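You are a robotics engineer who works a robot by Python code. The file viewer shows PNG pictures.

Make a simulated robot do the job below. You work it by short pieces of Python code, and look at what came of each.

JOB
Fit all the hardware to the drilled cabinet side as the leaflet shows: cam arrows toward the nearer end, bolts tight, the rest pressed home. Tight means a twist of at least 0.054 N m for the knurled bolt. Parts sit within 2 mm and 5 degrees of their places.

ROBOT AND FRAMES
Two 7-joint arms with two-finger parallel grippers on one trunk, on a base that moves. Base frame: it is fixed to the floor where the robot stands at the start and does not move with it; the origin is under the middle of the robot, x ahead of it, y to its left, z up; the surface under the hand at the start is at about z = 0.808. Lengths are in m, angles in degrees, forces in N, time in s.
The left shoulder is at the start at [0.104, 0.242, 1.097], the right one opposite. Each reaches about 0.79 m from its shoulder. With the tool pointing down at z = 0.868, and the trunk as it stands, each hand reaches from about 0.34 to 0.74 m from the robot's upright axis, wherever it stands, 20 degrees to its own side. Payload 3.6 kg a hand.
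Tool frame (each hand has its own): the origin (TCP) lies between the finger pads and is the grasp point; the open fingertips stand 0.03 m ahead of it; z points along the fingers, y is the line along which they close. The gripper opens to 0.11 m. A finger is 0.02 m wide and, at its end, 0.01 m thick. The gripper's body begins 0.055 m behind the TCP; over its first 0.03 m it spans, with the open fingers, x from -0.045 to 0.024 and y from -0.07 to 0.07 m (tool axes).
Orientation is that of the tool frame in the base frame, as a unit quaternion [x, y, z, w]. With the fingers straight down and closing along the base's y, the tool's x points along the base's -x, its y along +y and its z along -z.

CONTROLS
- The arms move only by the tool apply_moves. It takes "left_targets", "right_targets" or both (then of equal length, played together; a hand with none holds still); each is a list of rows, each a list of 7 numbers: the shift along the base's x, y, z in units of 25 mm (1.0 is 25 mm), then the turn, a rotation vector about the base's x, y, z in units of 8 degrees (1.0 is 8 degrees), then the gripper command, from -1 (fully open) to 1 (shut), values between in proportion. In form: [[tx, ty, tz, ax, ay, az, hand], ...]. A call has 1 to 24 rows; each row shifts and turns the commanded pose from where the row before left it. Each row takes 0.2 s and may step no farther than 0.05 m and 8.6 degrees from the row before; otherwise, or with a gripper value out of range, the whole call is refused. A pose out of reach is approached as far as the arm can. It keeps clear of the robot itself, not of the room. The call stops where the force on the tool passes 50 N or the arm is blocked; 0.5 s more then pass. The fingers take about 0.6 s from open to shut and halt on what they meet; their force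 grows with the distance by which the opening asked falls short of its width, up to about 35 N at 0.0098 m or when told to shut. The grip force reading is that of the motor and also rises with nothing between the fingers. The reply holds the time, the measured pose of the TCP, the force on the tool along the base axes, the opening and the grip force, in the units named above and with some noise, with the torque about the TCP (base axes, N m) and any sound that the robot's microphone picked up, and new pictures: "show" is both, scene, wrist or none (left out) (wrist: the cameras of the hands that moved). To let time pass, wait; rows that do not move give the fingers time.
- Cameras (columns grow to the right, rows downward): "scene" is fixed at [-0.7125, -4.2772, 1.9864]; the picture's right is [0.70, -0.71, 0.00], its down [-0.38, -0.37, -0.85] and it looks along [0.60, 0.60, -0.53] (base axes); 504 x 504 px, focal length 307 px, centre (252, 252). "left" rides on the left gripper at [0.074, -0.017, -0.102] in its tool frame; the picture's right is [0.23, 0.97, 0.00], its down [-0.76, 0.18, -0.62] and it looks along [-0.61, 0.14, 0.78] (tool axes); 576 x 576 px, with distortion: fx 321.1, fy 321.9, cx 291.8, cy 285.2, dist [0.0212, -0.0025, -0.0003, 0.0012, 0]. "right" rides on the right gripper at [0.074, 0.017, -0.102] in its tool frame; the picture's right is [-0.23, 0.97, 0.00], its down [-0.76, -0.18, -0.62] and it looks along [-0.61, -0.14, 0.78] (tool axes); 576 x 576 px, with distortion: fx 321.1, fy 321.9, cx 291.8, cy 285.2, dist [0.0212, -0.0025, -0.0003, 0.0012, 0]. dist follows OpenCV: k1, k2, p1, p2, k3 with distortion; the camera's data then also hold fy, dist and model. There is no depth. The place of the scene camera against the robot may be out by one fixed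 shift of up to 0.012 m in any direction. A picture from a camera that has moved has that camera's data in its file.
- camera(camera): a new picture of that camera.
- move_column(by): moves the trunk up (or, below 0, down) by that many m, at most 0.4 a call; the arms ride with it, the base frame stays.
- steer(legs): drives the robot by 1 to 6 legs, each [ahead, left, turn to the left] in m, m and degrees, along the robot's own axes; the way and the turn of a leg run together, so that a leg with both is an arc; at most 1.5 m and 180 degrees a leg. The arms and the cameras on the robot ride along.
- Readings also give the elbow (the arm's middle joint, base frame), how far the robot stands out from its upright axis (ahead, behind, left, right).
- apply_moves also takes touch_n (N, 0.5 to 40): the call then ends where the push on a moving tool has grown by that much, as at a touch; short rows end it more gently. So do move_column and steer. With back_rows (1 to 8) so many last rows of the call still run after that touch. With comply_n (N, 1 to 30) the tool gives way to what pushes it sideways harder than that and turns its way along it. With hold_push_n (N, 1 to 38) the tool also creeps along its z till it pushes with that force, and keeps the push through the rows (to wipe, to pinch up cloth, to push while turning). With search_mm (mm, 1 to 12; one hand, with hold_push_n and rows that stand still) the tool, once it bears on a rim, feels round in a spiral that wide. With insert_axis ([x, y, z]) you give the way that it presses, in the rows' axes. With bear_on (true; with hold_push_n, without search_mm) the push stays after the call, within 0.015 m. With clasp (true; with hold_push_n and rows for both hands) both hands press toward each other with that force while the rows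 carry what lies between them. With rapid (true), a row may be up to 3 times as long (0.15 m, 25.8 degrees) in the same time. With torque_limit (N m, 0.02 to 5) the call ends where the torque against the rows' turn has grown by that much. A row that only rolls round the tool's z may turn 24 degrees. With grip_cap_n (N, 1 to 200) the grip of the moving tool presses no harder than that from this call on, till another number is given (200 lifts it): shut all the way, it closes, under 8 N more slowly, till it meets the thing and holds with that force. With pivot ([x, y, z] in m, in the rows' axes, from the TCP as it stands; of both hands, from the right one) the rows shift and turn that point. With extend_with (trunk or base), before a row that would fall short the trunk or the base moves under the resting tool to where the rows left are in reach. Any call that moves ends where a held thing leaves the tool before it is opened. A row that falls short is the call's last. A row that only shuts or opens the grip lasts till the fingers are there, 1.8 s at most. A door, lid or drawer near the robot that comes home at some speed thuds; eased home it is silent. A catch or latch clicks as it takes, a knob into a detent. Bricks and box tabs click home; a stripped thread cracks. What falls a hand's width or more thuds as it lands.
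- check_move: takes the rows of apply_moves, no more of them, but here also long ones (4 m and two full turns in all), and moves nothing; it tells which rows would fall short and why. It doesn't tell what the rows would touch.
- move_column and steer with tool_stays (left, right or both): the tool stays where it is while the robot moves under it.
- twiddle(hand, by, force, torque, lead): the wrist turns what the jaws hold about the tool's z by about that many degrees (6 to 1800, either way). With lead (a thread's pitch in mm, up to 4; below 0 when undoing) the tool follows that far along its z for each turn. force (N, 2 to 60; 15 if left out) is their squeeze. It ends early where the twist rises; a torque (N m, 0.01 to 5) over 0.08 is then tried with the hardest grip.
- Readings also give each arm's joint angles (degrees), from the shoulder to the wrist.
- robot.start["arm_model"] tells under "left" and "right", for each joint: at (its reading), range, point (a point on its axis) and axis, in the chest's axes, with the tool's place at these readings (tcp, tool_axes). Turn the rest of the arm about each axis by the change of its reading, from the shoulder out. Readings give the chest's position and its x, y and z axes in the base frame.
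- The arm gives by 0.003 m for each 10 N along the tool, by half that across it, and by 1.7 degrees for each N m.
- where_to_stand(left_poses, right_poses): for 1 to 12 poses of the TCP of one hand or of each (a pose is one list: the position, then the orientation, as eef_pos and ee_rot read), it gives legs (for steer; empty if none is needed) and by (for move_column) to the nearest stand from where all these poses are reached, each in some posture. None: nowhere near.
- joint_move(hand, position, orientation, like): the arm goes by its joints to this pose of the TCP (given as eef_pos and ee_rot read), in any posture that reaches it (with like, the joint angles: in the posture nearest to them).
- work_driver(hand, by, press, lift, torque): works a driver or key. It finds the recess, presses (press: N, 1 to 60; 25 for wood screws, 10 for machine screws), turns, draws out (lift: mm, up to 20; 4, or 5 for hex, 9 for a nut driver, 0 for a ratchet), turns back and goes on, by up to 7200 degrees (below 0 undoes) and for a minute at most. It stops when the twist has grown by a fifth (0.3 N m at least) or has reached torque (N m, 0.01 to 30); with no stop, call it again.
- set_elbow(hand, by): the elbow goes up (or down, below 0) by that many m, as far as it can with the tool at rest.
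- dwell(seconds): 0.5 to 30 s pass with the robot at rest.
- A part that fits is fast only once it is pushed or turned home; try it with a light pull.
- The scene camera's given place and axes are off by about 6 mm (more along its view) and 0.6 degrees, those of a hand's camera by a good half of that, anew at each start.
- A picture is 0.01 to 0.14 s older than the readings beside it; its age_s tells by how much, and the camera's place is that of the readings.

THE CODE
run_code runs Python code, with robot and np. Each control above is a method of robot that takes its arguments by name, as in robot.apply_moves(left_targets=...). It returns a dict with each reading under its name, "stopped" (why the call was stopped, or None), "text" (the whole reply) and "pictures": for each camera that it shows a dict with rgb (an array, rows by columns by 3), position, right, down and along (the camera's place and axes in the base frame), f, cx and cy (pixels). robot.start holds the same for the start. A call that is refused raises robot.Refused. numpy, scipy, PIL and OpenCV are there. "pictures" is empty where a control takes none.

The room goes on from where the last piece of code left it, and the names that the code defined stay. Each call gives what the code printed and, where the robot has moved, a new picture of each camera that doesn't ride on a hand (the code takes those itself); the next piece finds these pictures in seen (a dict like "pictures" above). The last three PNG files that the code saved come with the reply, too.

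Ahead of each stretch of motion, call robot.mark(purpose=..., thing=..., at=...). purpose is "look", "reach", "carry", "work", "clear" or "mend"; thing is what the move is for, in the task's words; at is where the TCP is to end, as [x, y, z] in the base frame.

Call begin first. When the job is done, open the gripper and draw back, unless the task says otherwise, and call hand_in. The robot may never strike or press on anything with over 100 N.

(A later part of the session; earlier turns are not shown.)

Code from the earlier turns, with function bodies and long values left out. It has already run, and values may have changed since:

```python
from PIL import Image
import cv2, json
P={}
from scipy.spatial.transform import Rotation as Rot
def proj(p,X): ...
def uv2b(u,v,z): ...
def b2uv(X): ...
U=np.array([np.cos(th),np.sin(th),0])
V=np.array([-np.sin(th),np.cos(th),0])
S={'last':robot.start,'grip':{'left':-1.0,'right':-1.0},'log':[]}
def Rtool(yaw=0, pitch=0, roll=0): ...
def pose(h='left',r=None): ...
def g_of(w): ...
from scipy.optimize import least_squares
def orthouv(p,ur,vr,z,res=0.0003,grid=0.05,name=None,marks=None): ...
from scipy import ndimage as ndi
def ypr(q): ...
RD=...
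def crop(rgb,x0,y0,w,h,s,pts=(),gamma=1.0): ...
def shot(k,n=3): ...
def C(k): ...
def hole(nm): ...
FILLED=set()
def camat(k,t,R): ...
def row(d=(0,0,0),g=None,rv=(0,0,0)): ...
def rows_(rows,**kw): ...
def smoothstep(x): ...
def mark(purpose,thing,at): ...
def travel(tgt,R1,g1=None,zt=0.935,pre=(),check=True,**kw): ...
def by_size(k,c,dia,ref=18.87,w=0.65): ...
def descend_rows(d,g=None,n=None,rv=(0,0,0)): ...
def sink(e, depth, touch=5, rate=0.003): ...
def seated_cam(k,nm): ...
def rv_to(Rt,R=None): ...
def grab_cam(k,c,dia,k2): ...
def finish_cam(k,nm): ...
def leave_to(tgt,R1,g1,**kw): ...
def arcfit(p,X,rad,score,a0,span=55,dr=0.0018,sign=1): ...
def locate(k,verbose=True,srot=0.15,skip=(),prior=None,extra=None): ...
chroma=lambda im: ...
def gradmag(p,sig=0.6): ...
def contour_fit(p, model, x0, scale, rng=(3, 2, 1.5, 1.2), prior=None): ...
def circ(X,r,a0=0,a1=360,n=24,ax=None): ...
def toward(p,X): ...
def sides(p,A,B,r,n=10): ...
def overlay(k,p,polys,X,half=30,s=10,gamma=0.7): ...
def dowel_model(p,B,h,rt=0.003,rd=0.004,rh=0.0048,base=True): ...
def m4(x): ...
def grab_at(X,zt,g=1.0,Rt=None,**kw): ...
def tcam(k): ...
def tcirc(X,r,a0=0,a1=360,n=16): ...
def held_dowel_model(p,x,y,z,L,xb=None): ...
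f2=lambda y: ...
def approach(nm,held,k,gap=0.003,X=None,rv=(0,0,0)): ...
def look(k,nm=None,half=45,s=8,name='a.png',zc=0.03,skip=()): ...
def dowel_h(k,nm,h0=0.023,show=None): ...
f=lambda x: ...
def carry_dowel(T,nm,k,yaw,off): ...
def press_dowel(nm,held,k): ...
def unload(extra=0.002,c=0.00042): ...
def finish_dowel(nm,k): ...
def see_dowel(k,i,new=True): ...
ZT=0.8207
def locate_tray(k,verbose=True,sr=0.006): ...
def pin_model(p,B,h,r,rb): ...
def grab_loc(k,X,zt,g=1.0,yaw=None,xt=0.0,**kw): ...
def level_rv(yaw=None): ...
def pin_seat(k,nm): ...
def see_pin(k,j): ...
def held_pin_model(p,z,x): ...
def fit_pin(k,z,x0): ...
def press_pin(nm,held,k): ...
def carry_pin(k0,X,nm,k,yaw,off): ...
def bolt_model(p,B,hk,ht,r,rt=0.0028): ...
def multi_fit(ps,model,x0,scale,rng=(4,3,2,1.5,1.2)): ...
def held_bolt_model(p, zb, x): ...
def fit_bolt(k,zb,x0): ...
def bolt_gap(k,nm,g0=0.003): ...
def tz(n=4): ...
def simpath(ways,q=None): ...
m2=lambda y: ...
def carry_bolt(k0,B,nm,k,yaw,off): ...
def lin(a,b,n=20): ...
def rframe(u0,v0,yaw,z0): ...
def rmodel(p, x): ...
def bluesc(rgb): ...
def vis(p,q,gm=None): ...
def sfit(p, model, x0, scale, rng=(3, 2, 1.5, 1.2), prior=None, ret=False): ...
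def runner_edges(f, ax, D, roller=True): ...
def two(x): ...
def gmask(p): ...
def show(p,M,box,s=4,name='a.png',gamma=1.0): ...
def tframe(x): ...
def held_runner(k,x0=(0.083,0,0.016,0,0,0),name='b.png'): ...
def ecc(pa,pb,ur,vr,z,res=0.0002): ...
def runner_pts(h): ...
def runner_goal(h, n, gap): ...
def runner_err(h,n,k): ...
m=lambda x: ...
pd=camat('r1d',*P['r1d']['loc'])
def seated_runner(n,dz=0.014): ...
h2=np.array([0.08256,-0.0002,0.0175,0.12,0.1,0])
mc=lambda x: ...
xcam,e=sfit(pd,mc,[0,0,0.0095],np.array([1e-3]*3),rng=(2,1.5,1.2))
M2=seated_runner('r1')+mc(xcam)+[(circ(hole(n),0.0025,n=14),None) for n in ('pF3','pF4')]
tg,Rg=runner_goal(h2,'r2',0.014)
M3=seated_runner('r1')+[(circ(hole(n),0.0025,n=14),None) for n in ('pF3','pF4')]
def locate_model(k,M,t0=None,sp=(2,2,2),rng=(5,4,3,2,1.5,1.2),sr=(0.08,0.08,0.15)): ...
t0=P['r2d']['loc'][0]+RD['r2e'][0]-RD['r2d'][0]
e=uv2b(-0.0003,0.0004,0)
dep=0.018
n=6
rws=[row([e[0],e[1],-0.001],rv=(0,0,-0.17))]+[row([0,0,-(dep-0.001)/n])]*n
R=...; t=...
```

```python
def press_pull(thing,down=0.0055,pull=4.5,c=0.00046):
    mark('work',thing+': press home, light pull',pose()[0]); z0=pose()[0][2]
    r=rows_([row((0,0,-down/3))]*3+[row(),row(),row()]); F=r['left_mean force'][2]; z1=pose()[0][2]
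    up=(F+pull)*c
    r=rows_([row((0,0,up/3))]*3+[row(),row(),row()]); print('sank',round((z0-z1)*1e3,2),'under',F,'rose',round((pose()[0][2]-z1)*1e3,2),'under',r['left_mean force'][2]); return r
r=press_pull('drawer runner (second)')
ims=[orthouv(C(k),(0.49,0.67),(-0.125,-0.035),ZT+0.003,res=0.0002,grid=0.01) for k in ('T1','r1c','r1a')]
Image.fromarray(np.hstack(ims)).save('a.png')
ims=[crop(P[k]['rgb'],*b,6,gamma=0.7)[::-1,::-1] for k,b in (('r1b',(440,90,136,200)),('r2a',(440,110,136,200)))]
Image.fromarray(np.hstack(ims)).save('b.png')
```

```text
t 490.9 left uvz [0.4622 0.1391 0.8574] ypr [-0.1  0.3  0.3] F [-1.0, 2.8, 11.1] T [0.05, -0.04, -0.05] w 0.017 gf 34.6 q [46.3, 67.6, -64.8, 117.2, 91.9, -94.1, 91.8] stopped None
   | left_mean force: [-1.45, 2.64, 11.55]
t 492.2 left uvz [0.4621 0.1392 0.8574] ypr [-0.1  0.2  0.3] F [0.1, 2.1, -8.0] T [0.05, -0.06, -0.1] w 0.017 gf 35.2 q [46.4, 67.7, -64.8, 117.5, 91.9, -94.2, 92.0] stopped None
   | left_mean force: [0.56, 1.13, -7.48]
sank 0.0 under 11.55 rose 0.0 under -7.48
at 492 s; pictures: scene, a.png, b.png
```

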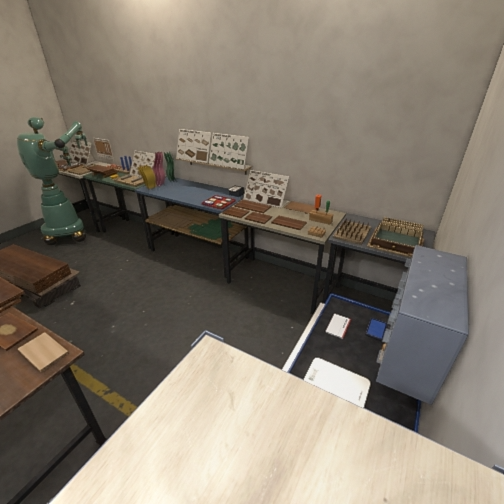

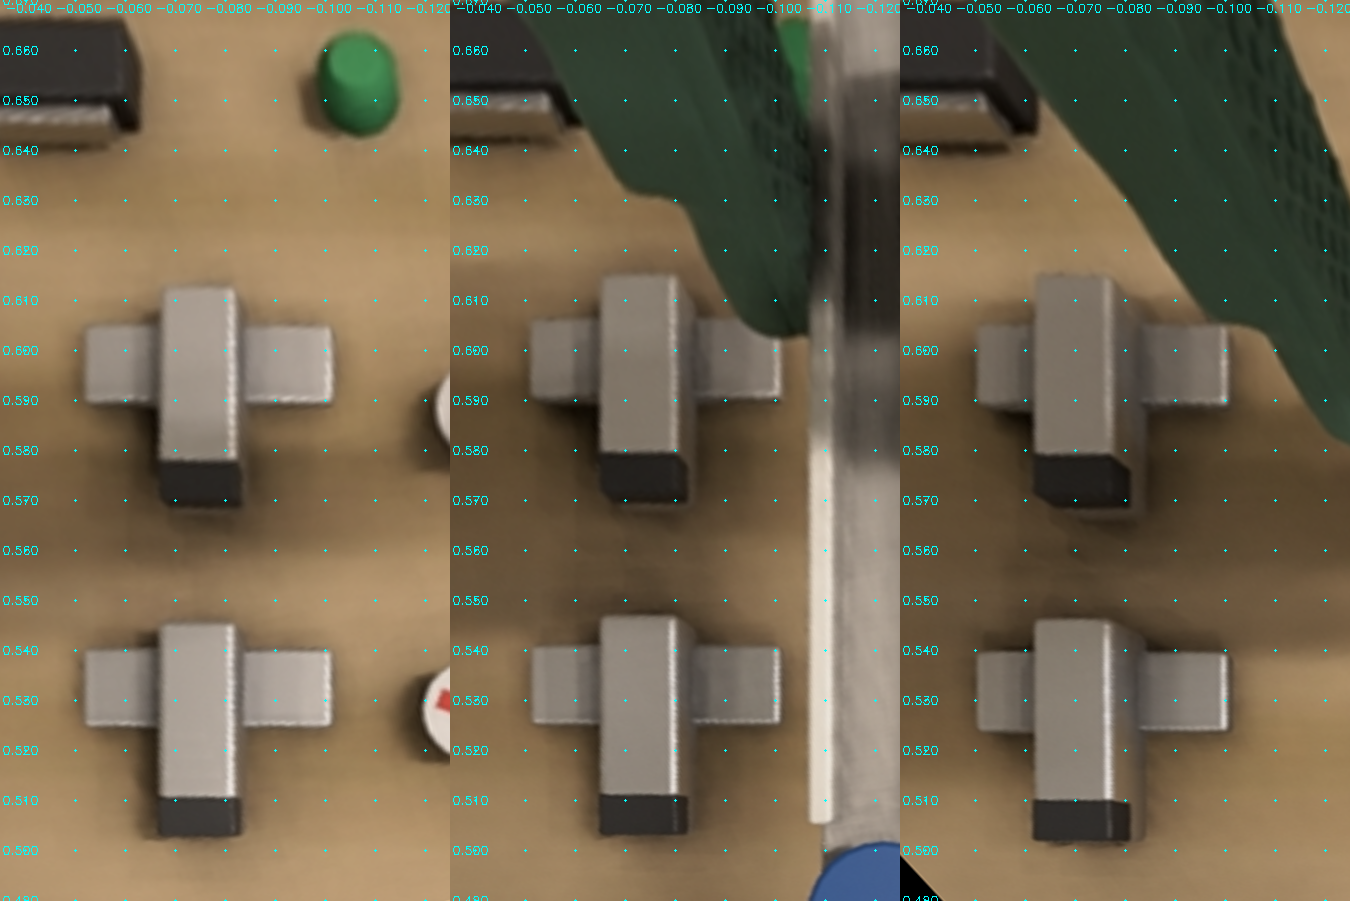

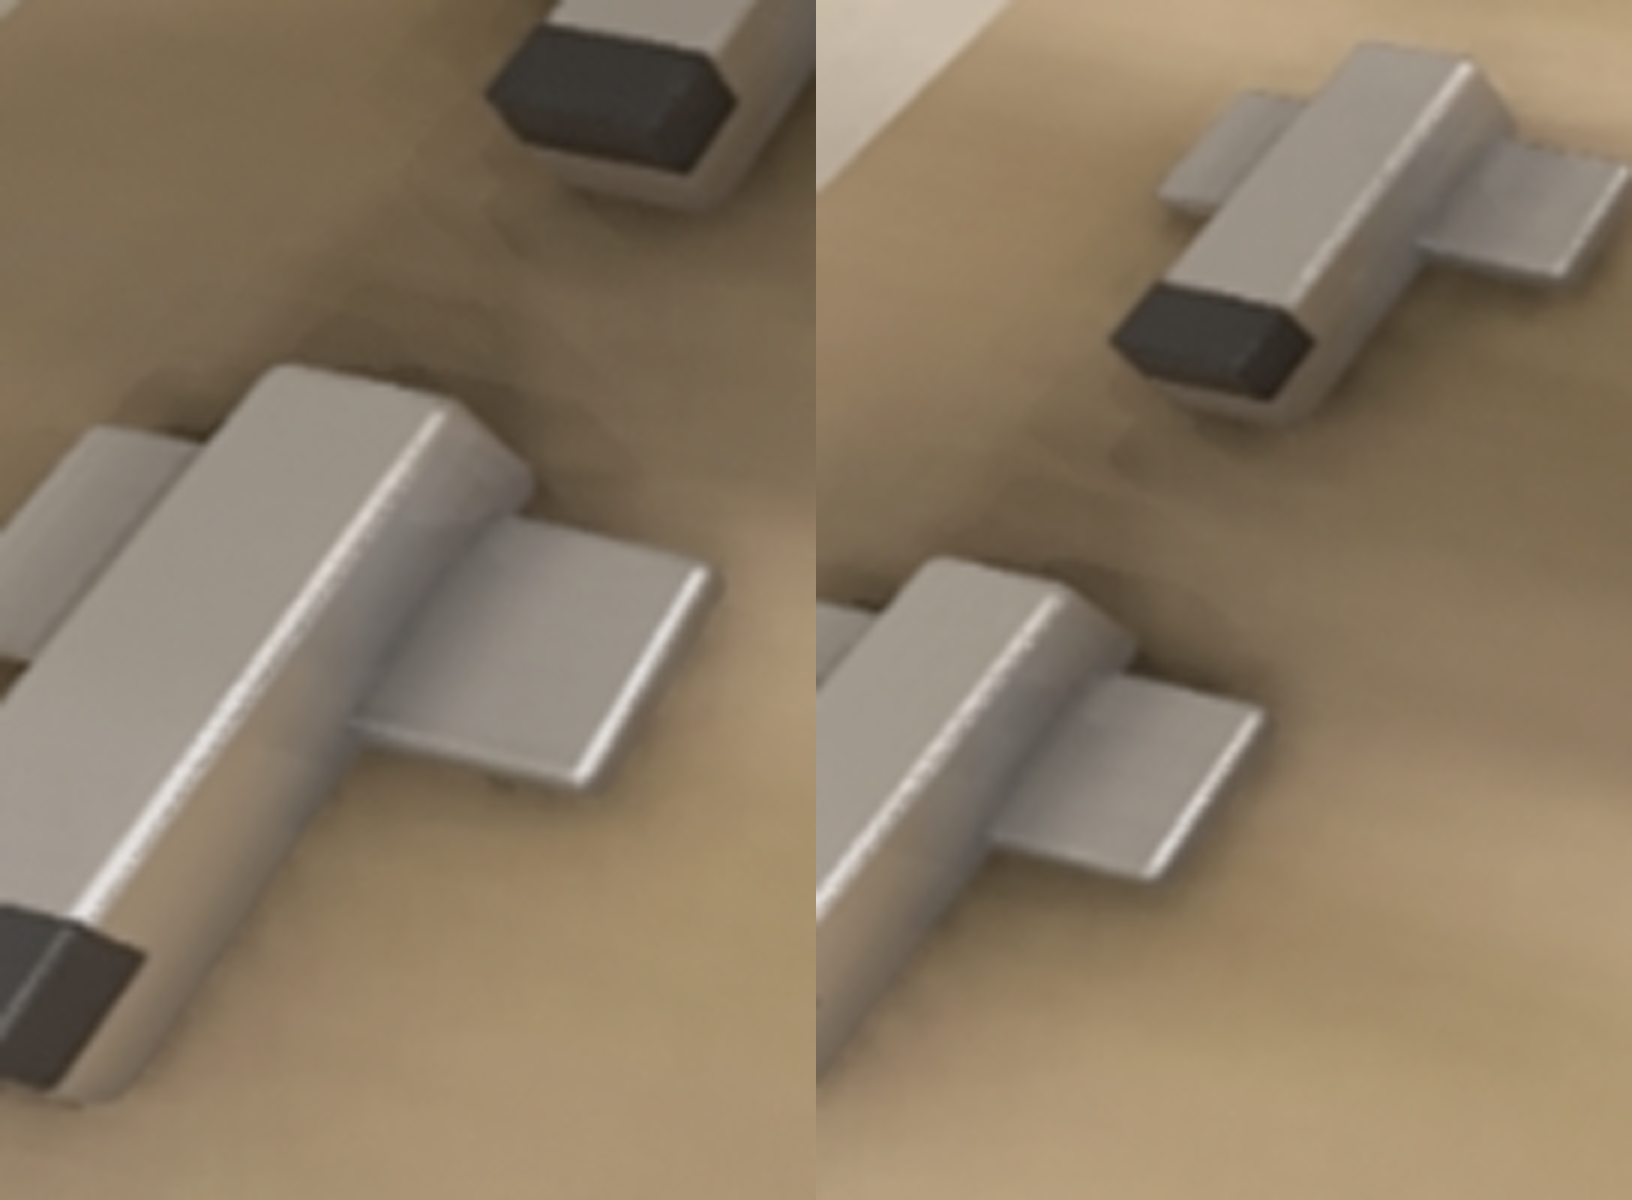

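```python
def plate_edges(f,ax,D,cam,wings=True):
    # f: origin at the wings' middle on the underside. D: body height, body half width, tip front, tip back, body end, wing half length, wing half width, wing height
    e1,e2=ax; hb,wb,a0,a1,a2,wl,ww,hw=D; out=[]; cy=np.dot(cam-f(0,0,0),e2); cx=np.dot(cam-f(0,0,0),e1)
    out.append((lin(f(a1,-wb+0.001,hb+0.0002),f(a1,wb-0.001,hb+0.0002),12),e1))
    for s_ in (1,-1):
        if s_*cy<wb:  # silhouette side of the top
            out.append((lin(f(a0+0.001,s_*wb,hb),f(a1-0.001,s_*wb,hb),8),s_*e2))
            out.append((lin(f(a1+0.001,s_*(wb-0.0004),hb-0.0003),f(a2-0.002,s_*(wb-0.0004),hb-0.0003),16),None))
        else:
            out.append((lin(f(a0+0.001,s_*wb,hb-0.0062),f(a1-0.001,s_*wb,hb-0.0062),8),None))
        if wings:
            out.append((lin(f(-ww+0.001,s_*wl,hw if s_*cy<wl else 0),f(ww-0.001,s_*wl,hw if s_*cy<wl else 0),10),None))
            out.append((lin(f(ww,s_*0.015,hw),f(ww,s_*(wl-0.001),hw),8),None))
    out.append((lin(f(a2,-wb+0.0015,hb-0.0003),f(a2,wb-0.0015,hb-0.0003),10),None))
    return out
ims=[]
for k,u0 in (('r2a',0.597),('r1a',0.532),('r1a',0.597),('r1c',0.532),('r1b',0.597),('T1',0.532)):
    p=C(k); x0=np.array([u0,-0.0755,-0.15,0.012,0.0075,-0.029,-0.021,0.013,0.025,0.008]); m=lambda x:plate_edges(*rframe(x[0],x[1],x[2],ZT),np.r_[x[3:],0.003],p['position'])
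    x,e=sfit(p,m,x0,np.r_[1e-3,1e-3,.3,[1e-3]*7],rng=(4,3,2,1.5,1.2),prior=(x0,np.r_[3e-3,3e-3,0.5,3e-3,5e-4,2e-3,2e-3,2e-3,1e-3,5e-4])); print(k,np.round(x*np.r_[1e3,1e3,1,[1e3]*7],1).tolist(),round(e,2))
    c=proj(p,uv2b(x[0]-0.008,x[1],ZT+0.005))[0].astype(int); c=np.clip(c,62,514); ims.append(show(p,m(x),(c[0]-62,c[1]-62,c[0]+62,c[1]+62),4,None,gamma=0.7))
Image.fromarray(np.vstack([np.hstack(ims[:3]),np.hstack(ims[3:])])).save('a.png')
```

```text
r2a [597.8, -75.2, -0.1, 11.3, 7.5, -29.0, -22.0, 12.3, 23.6, 8.1] 0.09
r1a [531.6, -74.6, -0.1, 11.3, 7.6, -29.0, -22.2, 12.3, 24.3, 8.1] 0.09
r1a [596.8, -74.7, -0.0, 11.5, 7.6, -29.0, -21.7, 13.1, 24.4, 8.0] 0.09
r1c [532.5, -75.8, -0.0, 12.0, 7.6, -29.0, -21.8, 12.4, 24.4, 8.1] 0.09
r1b [596.9, -75.2, -0.2, 11.4, 7.6, -29.0, -21.8, 12.9, 23.9, 8.0] 0.1
T1 [531.8, -76.4, -0.3, 12.3, 7.6, -29.0, -21.4, 11.8, 24.3, 8.1] 0.09
at 492 s; pictures: a.png
```

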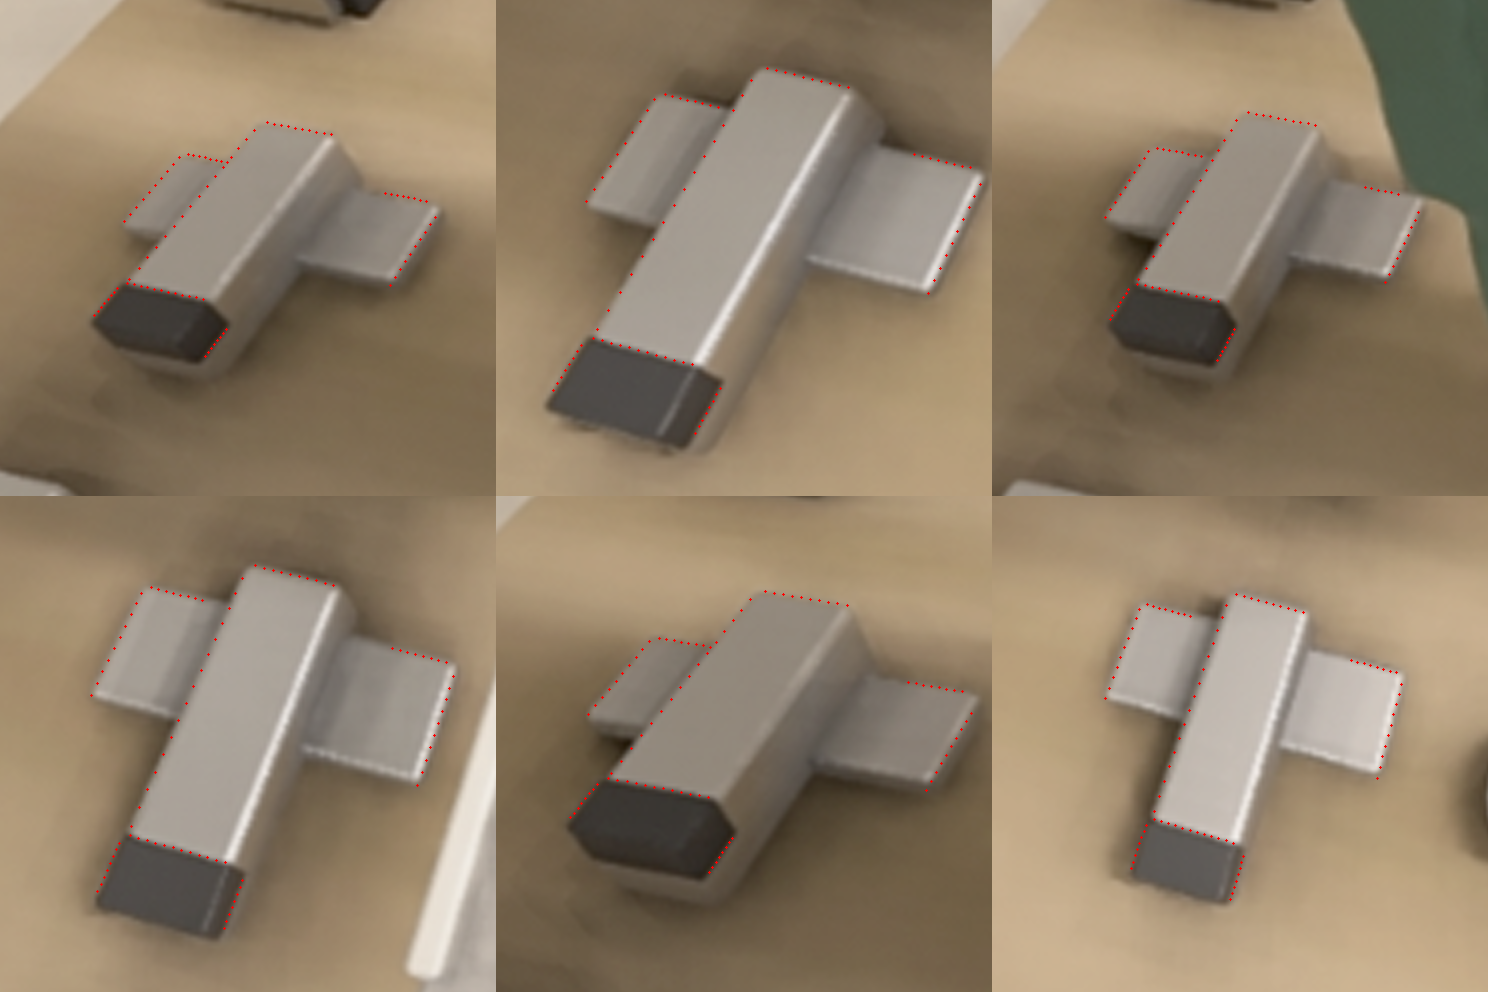

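```python
PDIM=np.array([0.012,0.0076,-0.0295,-0.0217,0.0125,0.0246,0.008,0.003])
def plate_edges(f,ax,D,cam,front=True):
    e1,e2=ax; hb,wb,a0,a1,a2,wl,ww,hw=D; out=[]; cy=np.dot(cam-f(0,0,0),e2)
    out.append((lin(f(a1,-wb+0.001,hb+0.0002),f(a1,wb-0.001,hb+0.0002),14),e1))
    for s_ in (1,-1):
        if s_*cy<wb:
            out.append((lin(f(a0+0.001,s_*wb,hb),f(a1-0.001,s_*wb,hb),10),s_*e2))
            out.append((lin(f(a1+0.001,s_*(wb-0.0004),hb-0.0003),f(a2-0.002,s_*(wb-0.0004),hb-0.0003),16),None))
        else:
            out.append((lin(f(a0+0.001,s_*wb,hb-0.0062),f(a1-0.001,s_*wb,hb-0.0062),8),None))
        out.append((lin(f(-ww+0.001,s_*wl,hw-0.0002),f(ww-0.001,s_*wl,hw-0.0002),12),-s_*e2))
        out.append((lin(f(ww,s_*0.015,hw),f(ww,s_*(wl-0.001),hw),8),None))
    out.append((lin(f(a2,-wb+0.0015,hb-0.0003),f(a2,wb-0.0015,hb-0.0003),10),None))
    return out
def see_plate(k,u0,v0,p=None,z=ZT,name='b.png',sz=7e-4):
    p=p or C(k); x0=np.array([u0,v0,-0.15,z]); m=lambda x:plate_edges(*rframe(*x),PDIM,p['position'])
    x,e=sfit(p,m,x0,np.r_[1e-3,1e-3,.3,1e-3],rng=(5,4,3,2,1.5,1.2),prior=(x0,np.r_[3e-3,3e-3,1,sz])); print('plate',np.round(x,4).tolist(),round(e,2))
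    c=proj(p,uv2b(x[0]-0.008,x[1],z+0.005))[0].astype(int); c=np.clip(c,75,501); show(p,m(x),(c[0]-75,c[1]-75,c[0]+75,c[1]+75),6,name,gamma=0.7); return x
def let_go(thing,w=0.030,g1=None,c=0.0004):
    t,R=pose(); F=S['last'].get('left_mean force',S['last']['left_force'])[2]; mark('clear',thing,t+[0,0,0.02]); g=g_of(w)
    return rows_([row((0,0,F*c*0.8)),row(g=g),row(g=g),row((0,0,0.006),g),row((0,0,0.014),g if g1 is None else g1)])
let_go('drawer runner (second)')
tgt=uv2b(0.531,-0.0750,0.882); mark('reach','hinge plate (first)',tgt)
r=travel(tgt,Rtool(0),g_of(0.032),zt=0.915); print(r['left_elbow'])
shot('h1a'); xp1=see_plate('h1a',0.532,-0.0755)
```

```text
t 493.9 left uvz [0.4621 0.1394 0.8789] ypr [-0.2  0.2  0.3] F [1.1, 0.4, 0.5] T [0.01, 0.01, -0.01] w 0.0302 gf 0.1 q [48.5, 69.1, -64.1, 119.5, 95.5, -96.9, 93.3] stopped None
t 496.4 left uvz [ 0.5308 -0.0738  0.8825] ypr [-0.2 -0.  -0.1] F [0.7, -0.1, -0.2] T [-0.02, 0.01, 0.03] w 0.032 gf 0.0 q [64.8, 28.9, -71.3, 90.1, 98.8, -111.6, 107.8] stopped None
[0.3476, 0.2986, 1.078]
plate [0.5316, -0.0746, -0.5473, 0.8226] 0.1
at 496 s; pictures: scene, b.png
```

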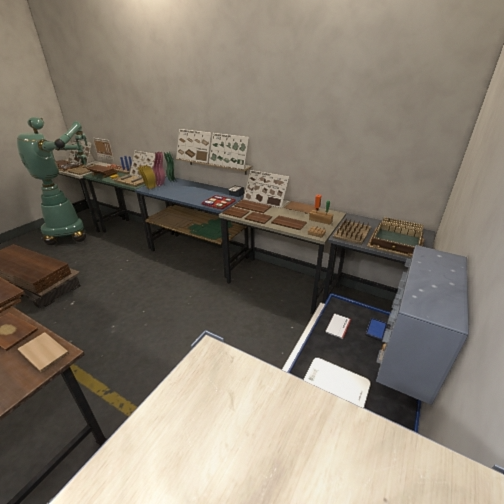

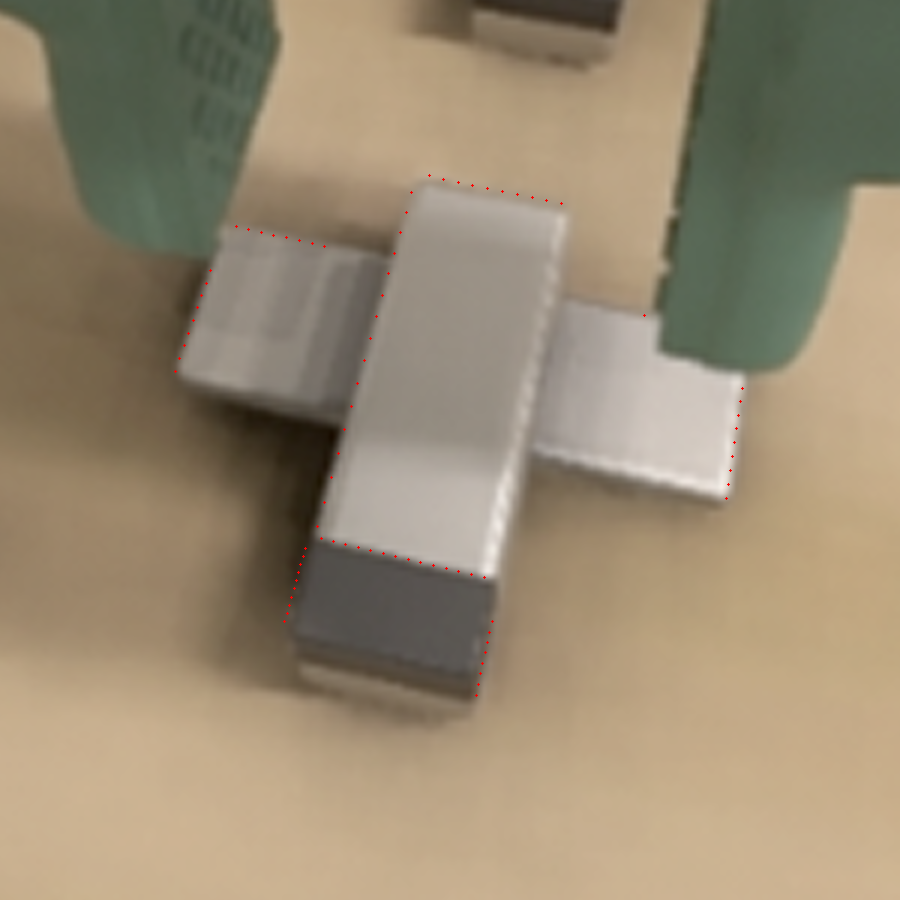

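```python
xp1=see_plate('h1a',0.532,-0.0748,sz=1e-4)
Xg=uv2b(xp1[0],xp1[1],ZT); mark('reach','hinge plate (first)',Xg+[0,0,0.0315])
r=grab_at(Xg,0.0315,Rt=Rtool(-0.2))
shot('h1b')
def pframe(x):
    Rr_=Rot.from_euler('zyx',x[3:6],degrees=True); e1=Rr_.apply([-1,0,0]); e2=Rr_.apply([0,1,0]); e3=Rr_.apply([0,0,-1]); O=np.array(x[:3])
    return (lambda a,b,c:O+a*e1+b*e2+c*e3),(e1,e2)
def held_plate(k,x0=(0,0,0.0315,0,0,0),name='b.png',sz=7e-4,edges=None,dim=None):
    p=tcam(k); m=lambda x:(edges or plate_edges)(*pframe(x),PDIM if dim is None else dim,p['position']); x0=np.array(x0,float)
    x,e=sfit(p,m,x0,np.array([1e-3,1e-3,1e-3,.3,.3,.3]),rng=(4,3,2,1.5,1.2),prior=(x0,np.array([3e-3,1e-3,sz,0.5,0.2,0.1])))
    print('held',np.round(x*[1e3,1e3,1e3,1,1,1],2).tolist(),round(e,2)); show(p,m(x),(205,120,375,290),6,name,gamma=0.7); return x
hp=held_plate('h1b')
```

```text
plate [0.5316, -0.0746, -0.5447, 0.8226] 0.09
t 498.0 left uvz [ 0.5313 -0.0749  0.8523] ypr [-0.2 -0.  -0.1] F [-0.7, 0.8, 2.7] T [-0.04, 0.02, 0.0] w 0.0139 gf 35.2 q [60.8, 27.1, -69.8, 86.3, 93.5, -108.8, 103.9] stopped None
   | left_mean force: [0.13, 0.77, 2.28]
held [0.62, -0.02, 30.3, 0.08, 0.7, 0.0] 0.09
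at 498 s; pictures: scene, b.png
```

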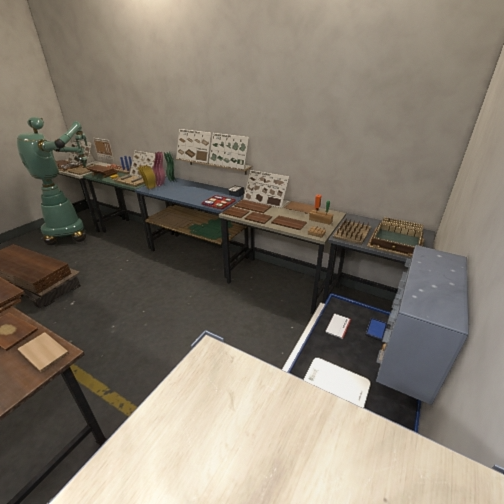

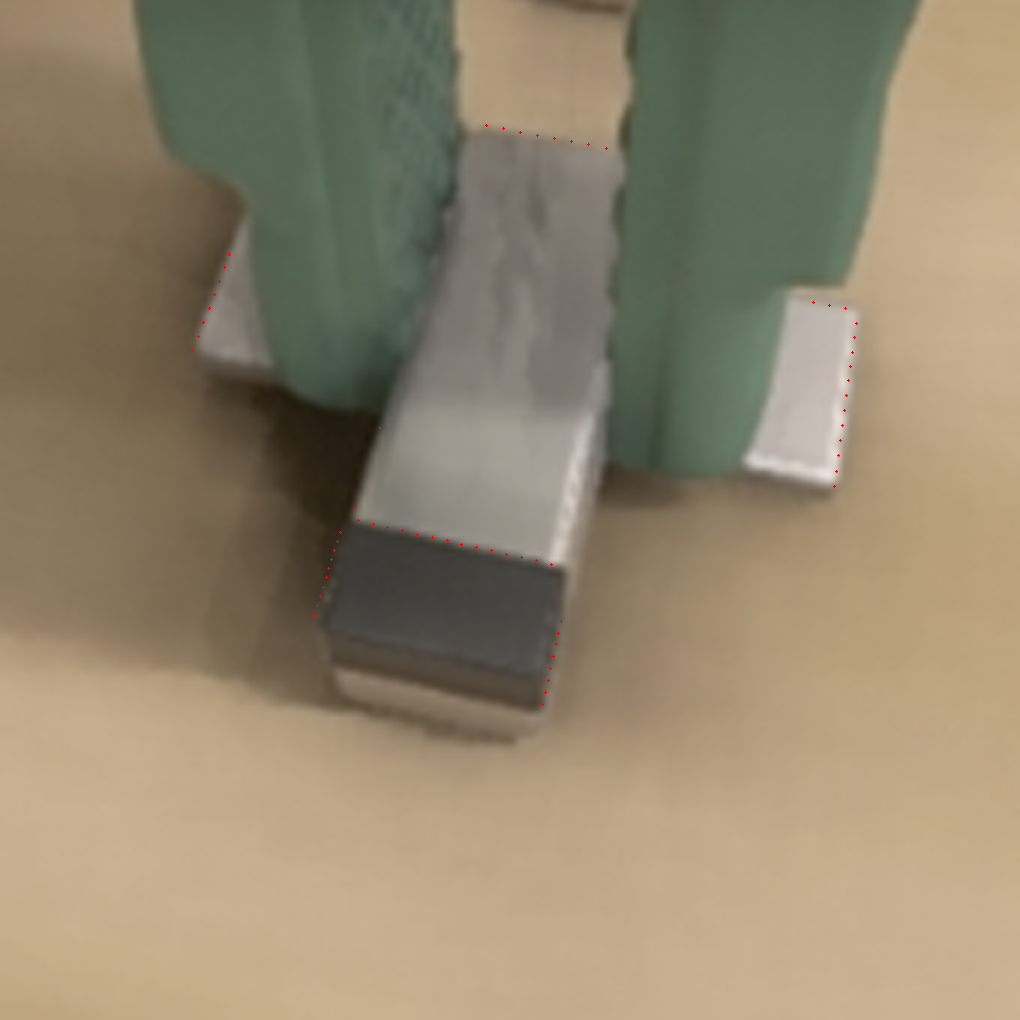

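```python
def sfit(p,model,x0,scale,rng=(3,2,1.5,1.2),prior=None,fixed=()):
    F=gradmag(p); x=np.array(x0,float); gm=gmask(p); free=[i for i in range(len(x)) if i not in fixed]; scale=np.array(scale,float)
    L_=cv2.GaussianBlur(p['rgb'].astype(np.float32).mean(2),(0,0),0.4)
    for sr in rng:
        M=model(x); N=[];UV=[];SG=[];OK=[]
        for q,b in M:
            uv=proj(p,q); tg=np.gradient(uv,axis=0); tg/=np.linalg.norm(tg,axis=1,keepdims=True)+1e-9; n_=np.c_[tg[:,1],-tg[:,0]]
            SG.append(np.zeros(len(q)) if b is None else np.sign(((proj(p,q+b*1e-3)-uv)*n_).sum(1))); N.append(n_); UV.append(uv); OK.append(vis(p,q,gm))
        uv=np.vstack(UV); N=np.vstack(N); SG=np.concatenate(SG); OK=np.concatenate(OK); s=np.arange(-sr-0.6,sr+0.61,0.1)
        pts=(uv[:,None,:]+N[:,None,:]*s[None,:,None]).astype(np.float32)
        pr=cv2.remap(F,pts[...,0],pts[...,1],cv2.INTER_CUBIC); d_=np.linalg.norm(ndi.gaussian_filter1d(pr,3,axis=1,order=1)[:,6:-6],axis=2); ss=s[6:-6]
        dl=ndi.gaussian_filter1d(cv2.remap(L_,pts[...,0],pts[...,1],cv2.INTER_CUBIC),3,axis=1,order=1)[:,6:-6]
        g=np.where(SG[:,None]==0,d_/(np.percentile(d_.max(1)[OK],50)+1e-9),np.maximum(dl*SG[:,None],0)/(np.percentile(np.abs(dl).max(1)[OK],50)+1e-9))
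        j=(g*np.exp(-0.5*(ss/(sr*1.2))**2)).argmax(1); w=np.clip(g[np.arange(len(j)),j],0,1)*((j>0)&(j<len(ss)-1))*OK; E=uv+N*ss[j][:,None]
        def full(y): z=x.copy(); z[free]=y*scale[free]; return z
        def f(y):
            z=full(y); r_=((np.vstack([proj(p,q) for q,_ in model(z)])-E)*N).sum(1)*w; r_=np.sign(r_)*0.35*np.sqrt(np.log1p((r_/0.35)**2))
            return np.r_[r_,(z-prior[0])/prior[1]*0.3] if prior is not None else r_
        so=least_squares(f,x[free]/scale[free]); x=full(so.x)
    return x,float(np.median(np.abs(so.fun[:len(E)][w>0.3])))
hp=held_plate('h1b',(0.0005,0,0.0303,0,0,0),sz=2e-4)
def pair_goal(h,a,b,gap):
    f,(e1,e2)=pframe(h); A=np.c_[e1,e2,np.cross(e1,e2)]; w2=(hole(a)-hole(b)); w2/=np.linalg.norm(w2); B=np.c_[np.cross(w2,[0,0,1.]),w2,[0,0,1.]]
    Rg=Rot.from_matrix(B@A.T); return (hole(a)+hole(b))/2+[0,0,gap]-Rg.apply(h[:3]),Rg
def pair_err(h,a,b,k):
    t,R=P[k]['loc']; f,_=pframe(h); s_=np.linalg.norm(hole(a)-hole(b))/2
    ea=b2uv(hole(a)-(t+R.apply(f(0,s_,0)))); eb=b2uv(hole(b)-(t+R.apply(f(0,-s_,0)))); print('to go',a,np.round(ea*1e3,2),b,np.round(eb*1e3,2)); return uv2b(*((ea+eb)/2))
tg,Rg=pair_goal(hp,'h1a','h1b',0.034); print(np.round(b2uv(tg),4),np.round(ypr(Rg),2))
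mark('carry','hinge plate (first)',pair_goal(hp,'h1a','h1b',0)[0])
r=travel(tg-U*0.002-V*0.0028,Rtool(-0.2),zt=0.93,pre=[row((0,0,z_)) for z_ in (0.003,0.005,0.008)]); print(r['left_elbow'])
shot('h1d'); S['k']='h1d'; Image.fromarray(P['h1d']['rgb'].astype(np.uint8)[::-1,::-1]).resize((1152,1152),Image.LANCZOS).save('a.png')
FILLED.update(['h1a','h1b']); t,R=locate('h1d'); print(P['h1d']['det'].keys()); hh=held_plate('h1d',hp,sz=2e-4); pair_err(hh,'h1a','h1b','h1d');
```

```text
held [0.44, -0.02, 30.33, 0.13, 0.2, -0.0] 0.1
[0.3809 0.457  0.8915] [ 0.13  0.2  -0.  ]
t 502.5 left uvz [0.3798 0.4546 0.8902] ypr [-0.2  0.   0.1] F [-0.2, -0.5, -0.5] T [-0.01, 0.0, 0.02] w 0.0139 gf 35.2 q [47.4, 110.6, -86.7, 102.9, 112.7, -51.7, 17.9] stopped None
[0.049, 0.4708, 1.2838]
locate h1d dpos [-0.17  1.17  1.24] drot [-0.1   0.07  0.26] n 6 rms 0.06 {}
dict_keys(['h2a', 'ka', 'kb', 'pN1', 'pN3', 'pN4'])
held [0.57, -0.21, 30.11, -0.02, 0.18, 0.02] 0.15
to go h1a [  1.66   1.4  -34.13] h1b [  1.52   1.4  -34.13]
at 502 s; pictures: scene, a.png, b.png
```

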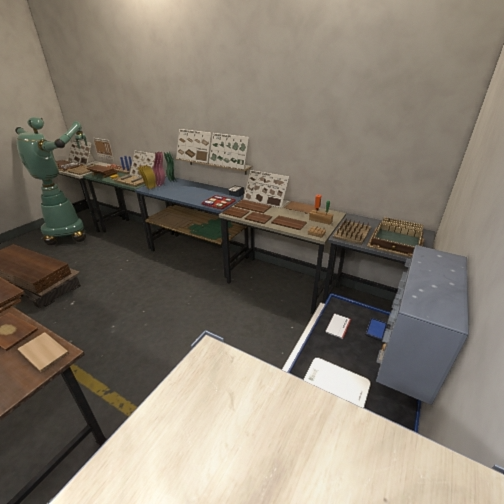

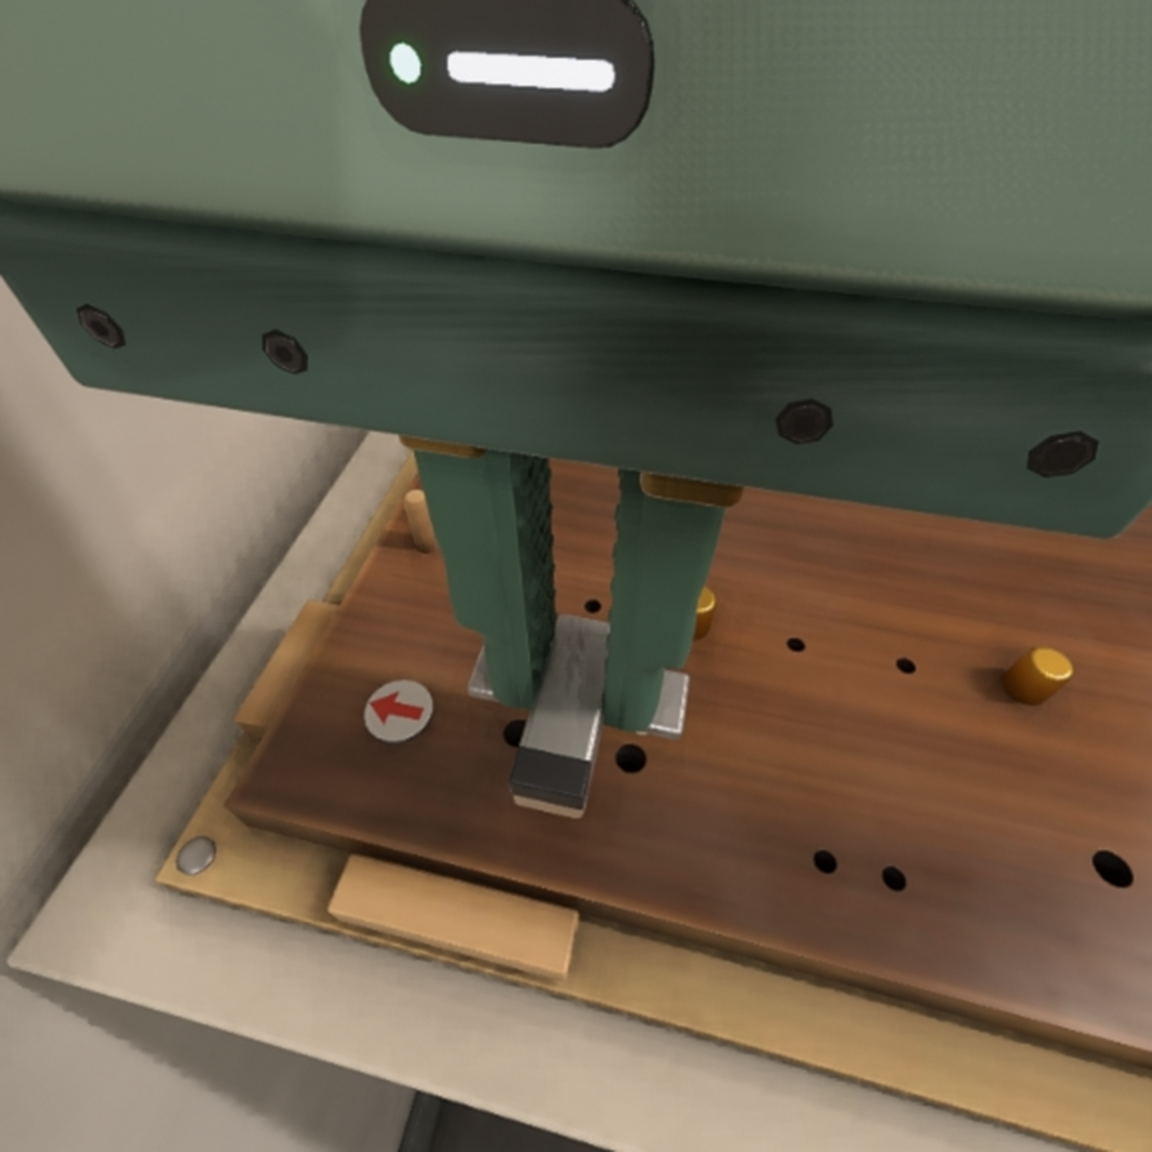

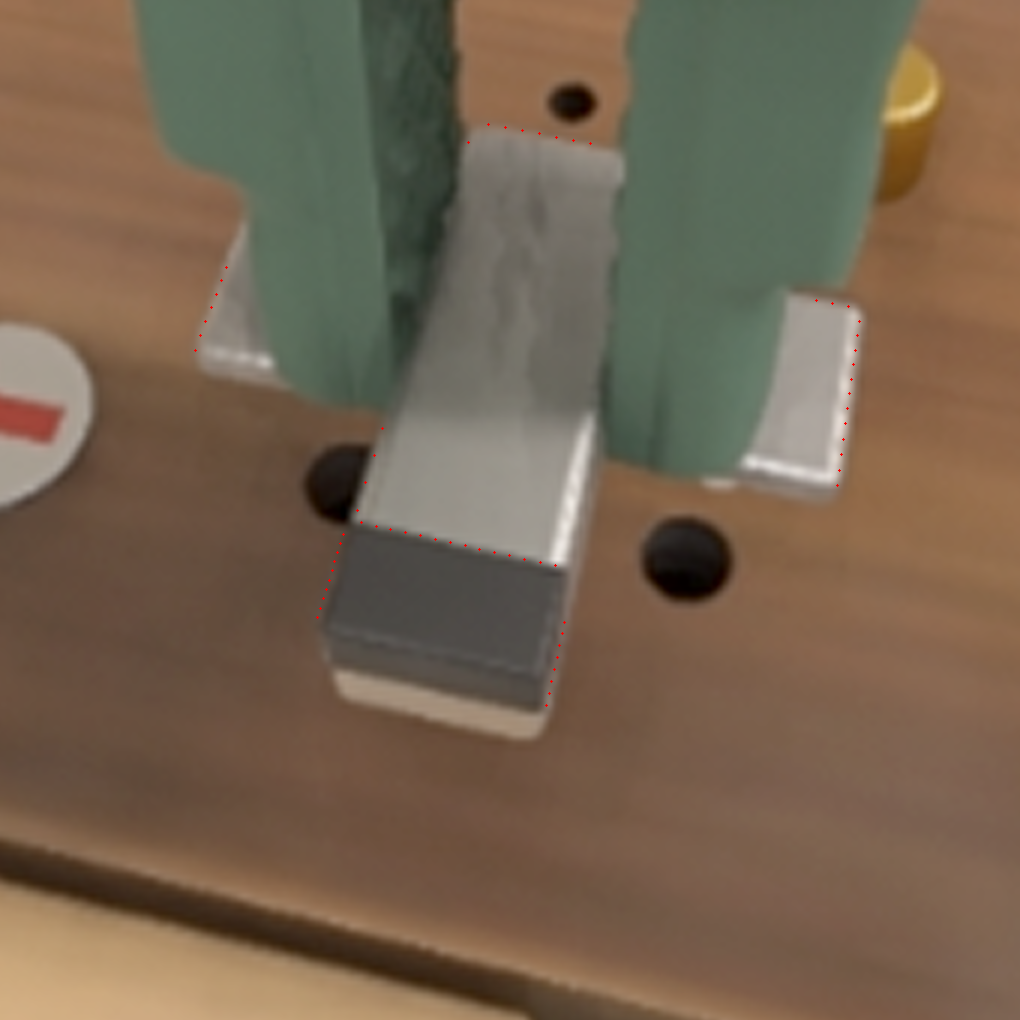

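```python
hp=np.array([0.0005,-0.00015,0.0302,0.03,0.15,0])
def pair_approach(h,a,b,k,gap=0.013):
    t,R=P[S['k']]['loc']; tg,Rg=pair_goal(h,a,b,gap)
    rows_(descend_rows(tg-t,rv=rv_to(Rg,R))); shot(k); S['k']=k; locate(k,prior=tg); print(list(P[k]['det'].keys())); return pair_err(h,a,b,k)
e=pair_approach(hp,'h1a','h1b','h1e'); hh=held_plate('h1e',hp,sz=2e-4)
```

```text
t 503.7 left uvz [0.3819 0.4552 0.8688] ypr [-0.2  0.4  0.2] F [-0.8, -0.2, 0.4] T [0.01, -0.02, 0.05] w 0.0139 gf 35.3 q [46.6, 107.8, -88.7, 100.9, 110.5, -48.0, 17.7] stopped None
locate h1e dpos [-0.98  1.    1.03] drot [-0.    0.17  0.23] n 5 rms 0.06 {}
['ka', 'kb', 'pN1', 'pN3', 'pN4']
to go h1a [  0.11   0.86 -12.48] h1b [ 1.000e-02  8.600e-01 -1.237e+01]
held [0.69, -0.21, 29.92, -0.55, 0.27, 0.0] 0.13
at 504 s; pictures: scene, b.png
```

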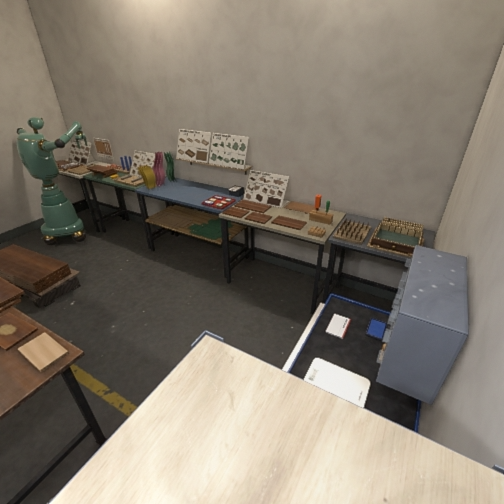

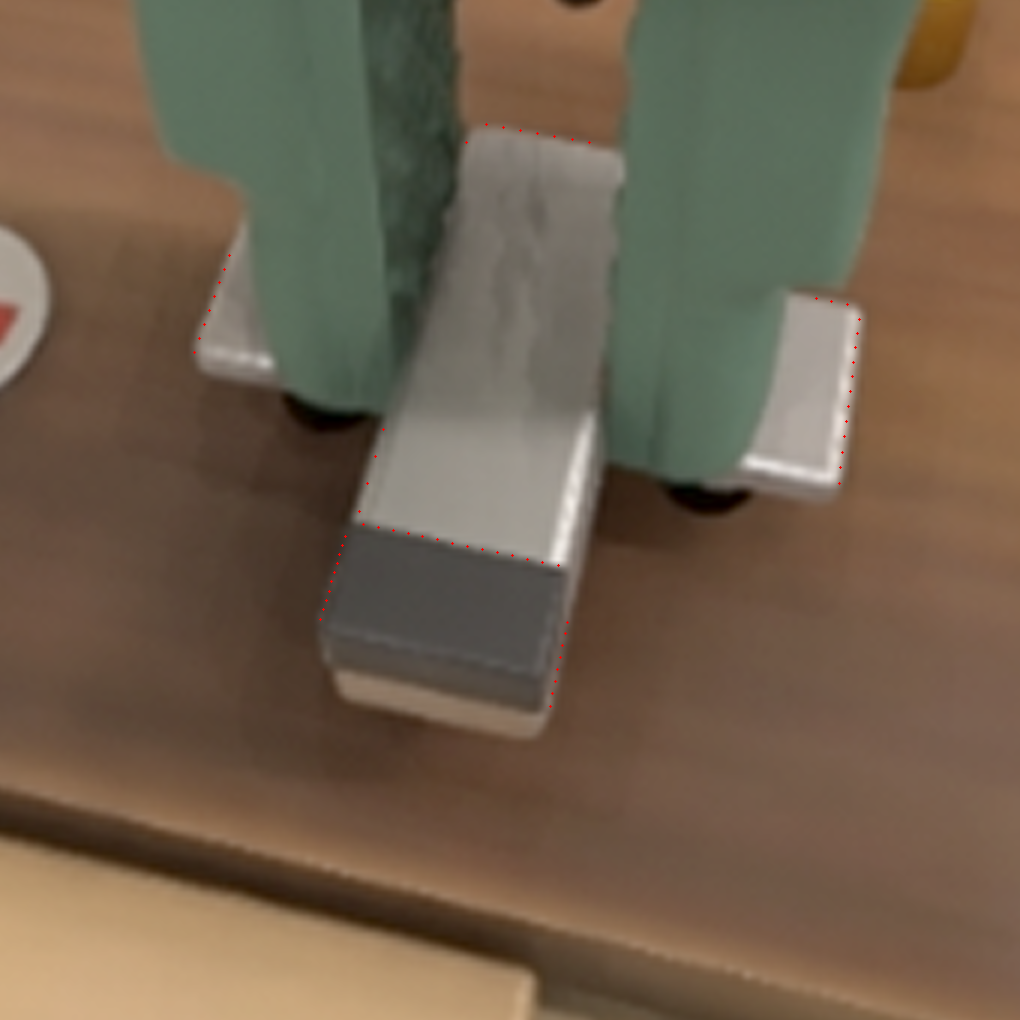

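```python
r=sink(e,0.016,touch=6)
def pair_look(h,a,b,k,**kw):
    k0=S['k']; shot(k); S['k']=k; locate(k,prior=P[k0]['loc'][0]+RD[k][0]-RD[k0][0]); hh=held_plate(k,h,sz=2e-4,**kw); return pair_err(h,a,b,k)
e=pair_look(hp,'h1a','h1b','h1f')
```

```text
t 505.7 left uvz [0.3803 0.4565 0.8576] ypr [-0.1  0.1  0.2] F [-2.4, -1.1, -0.8] T [-0.07, 0.07, -0.03] w 0.0139 gf 35.0 q [46.1, 106.2, -89.6, 99.4, 110.3, -46.6, 16.9] stopped stopped in row 7 (left hand): the force on the tool changed by as much as was asked; the commanded pose now lies on the row's line, as far along as the tool got
   | heard: snap | stopped in row 7 (left hand): the force on the tool changed by as much as was asked; the commanded pose now lies on the row's line, as far along as the tool got
locate h1f dpos [-0.27  0.57  1.4 ] drot [-0.02  0.1   0.15] n 5 rms 0.05 {}
held [0.65, -0.24, 29.99, -0.52, 0.31, 0.01] 0.1
to go h1a [ 1.11  0.01 -1.66] h1b [ 0.99  0.01 -1.54]
at 506 s; pictures: scene, b.png
```

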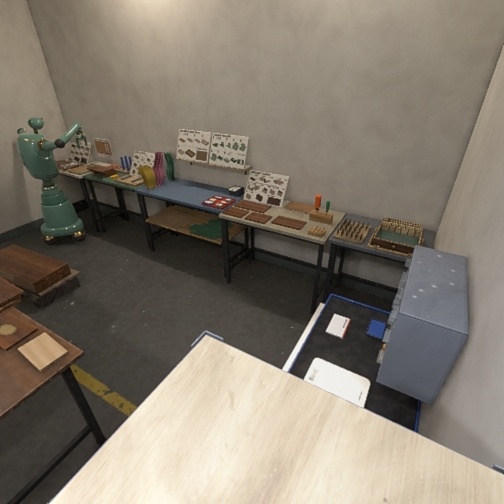

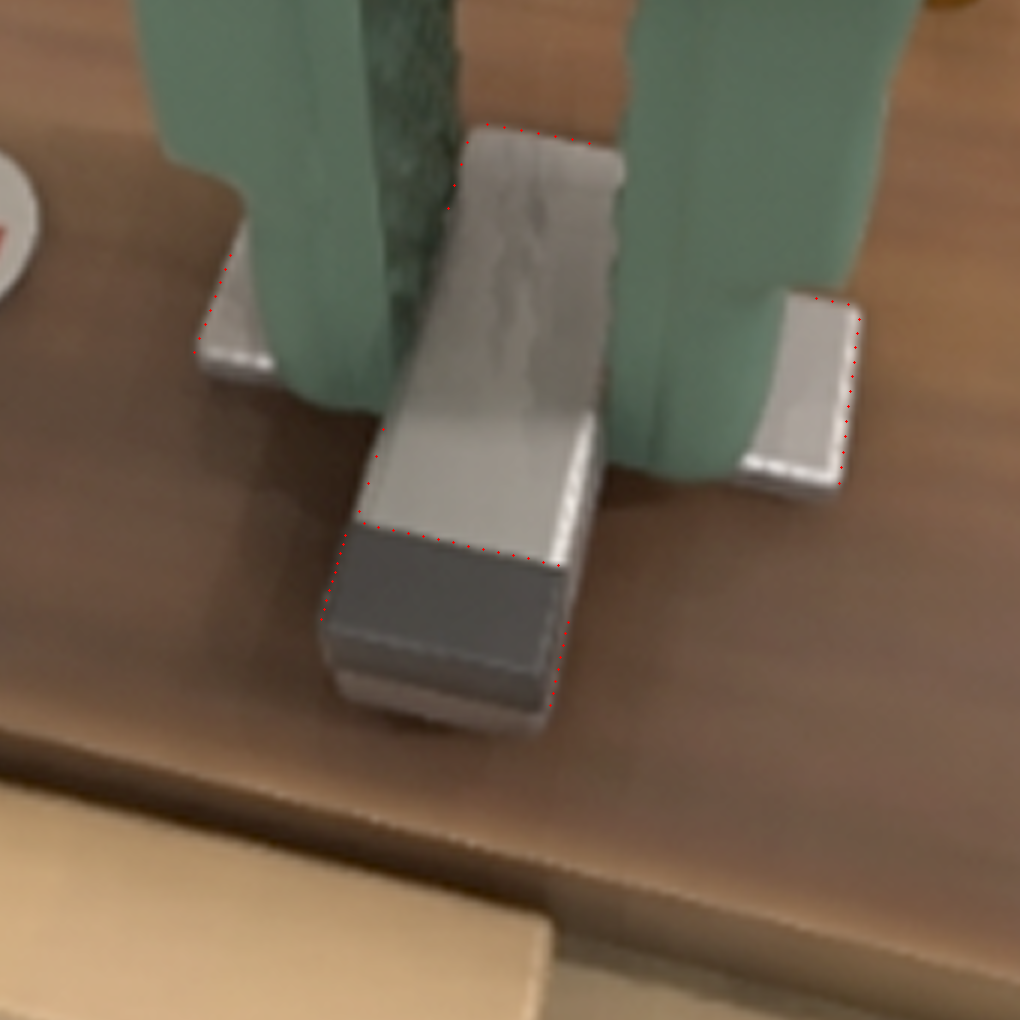

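```python
r=press_pull('hinge plate (first)',pull=3.0)
e=pair_look(hp,'h1a','h1b','h1g')
```

```text
t 506.9 left uvz [0.3803 0.4565 0.8576] ypr [-0.1  0.1  0.2] F [-2.1, -1.6, 13.5] T [-0.15, 0.13, -0.04] w 0.0139 gf 35.3 q [46.0, 106.0, -89.6, 99.0, 110.5, -46.5, 16.7] stopped None
   | left_mean force: [-3.15, -2.09, 13.19]
t 508.2 left uvz [0.3803 0.4566 0.8576] ypr [-0.2  0.2 -0. ] F [-1.4, -1.7, -6.3] T [-0.08, 0.03, 0.0] w 0.0139 gf 34.4 q [45.9, 106.3, -89.4, 99.5, 110.3, -46.5, 16.9] stopped None
   | left_mean force: [-1.98, -2.54, -6.44]
sank 0.0 under 13.19 rose 0.0 under -6.44
locate h1g dpos [-0.25  0.55  1.39] drot [0.14 0.25 0.23] n 5 rms 0.04 {}
held [0.65, -0.23, 30.0, -0.57, 0.32, 0.01] 0.12
to go h1a [ 1.09 -0.03 -1.62] h1b [ 0.99 -0.03 -1.56]
at 508 s; pictures: scene, b.png
```

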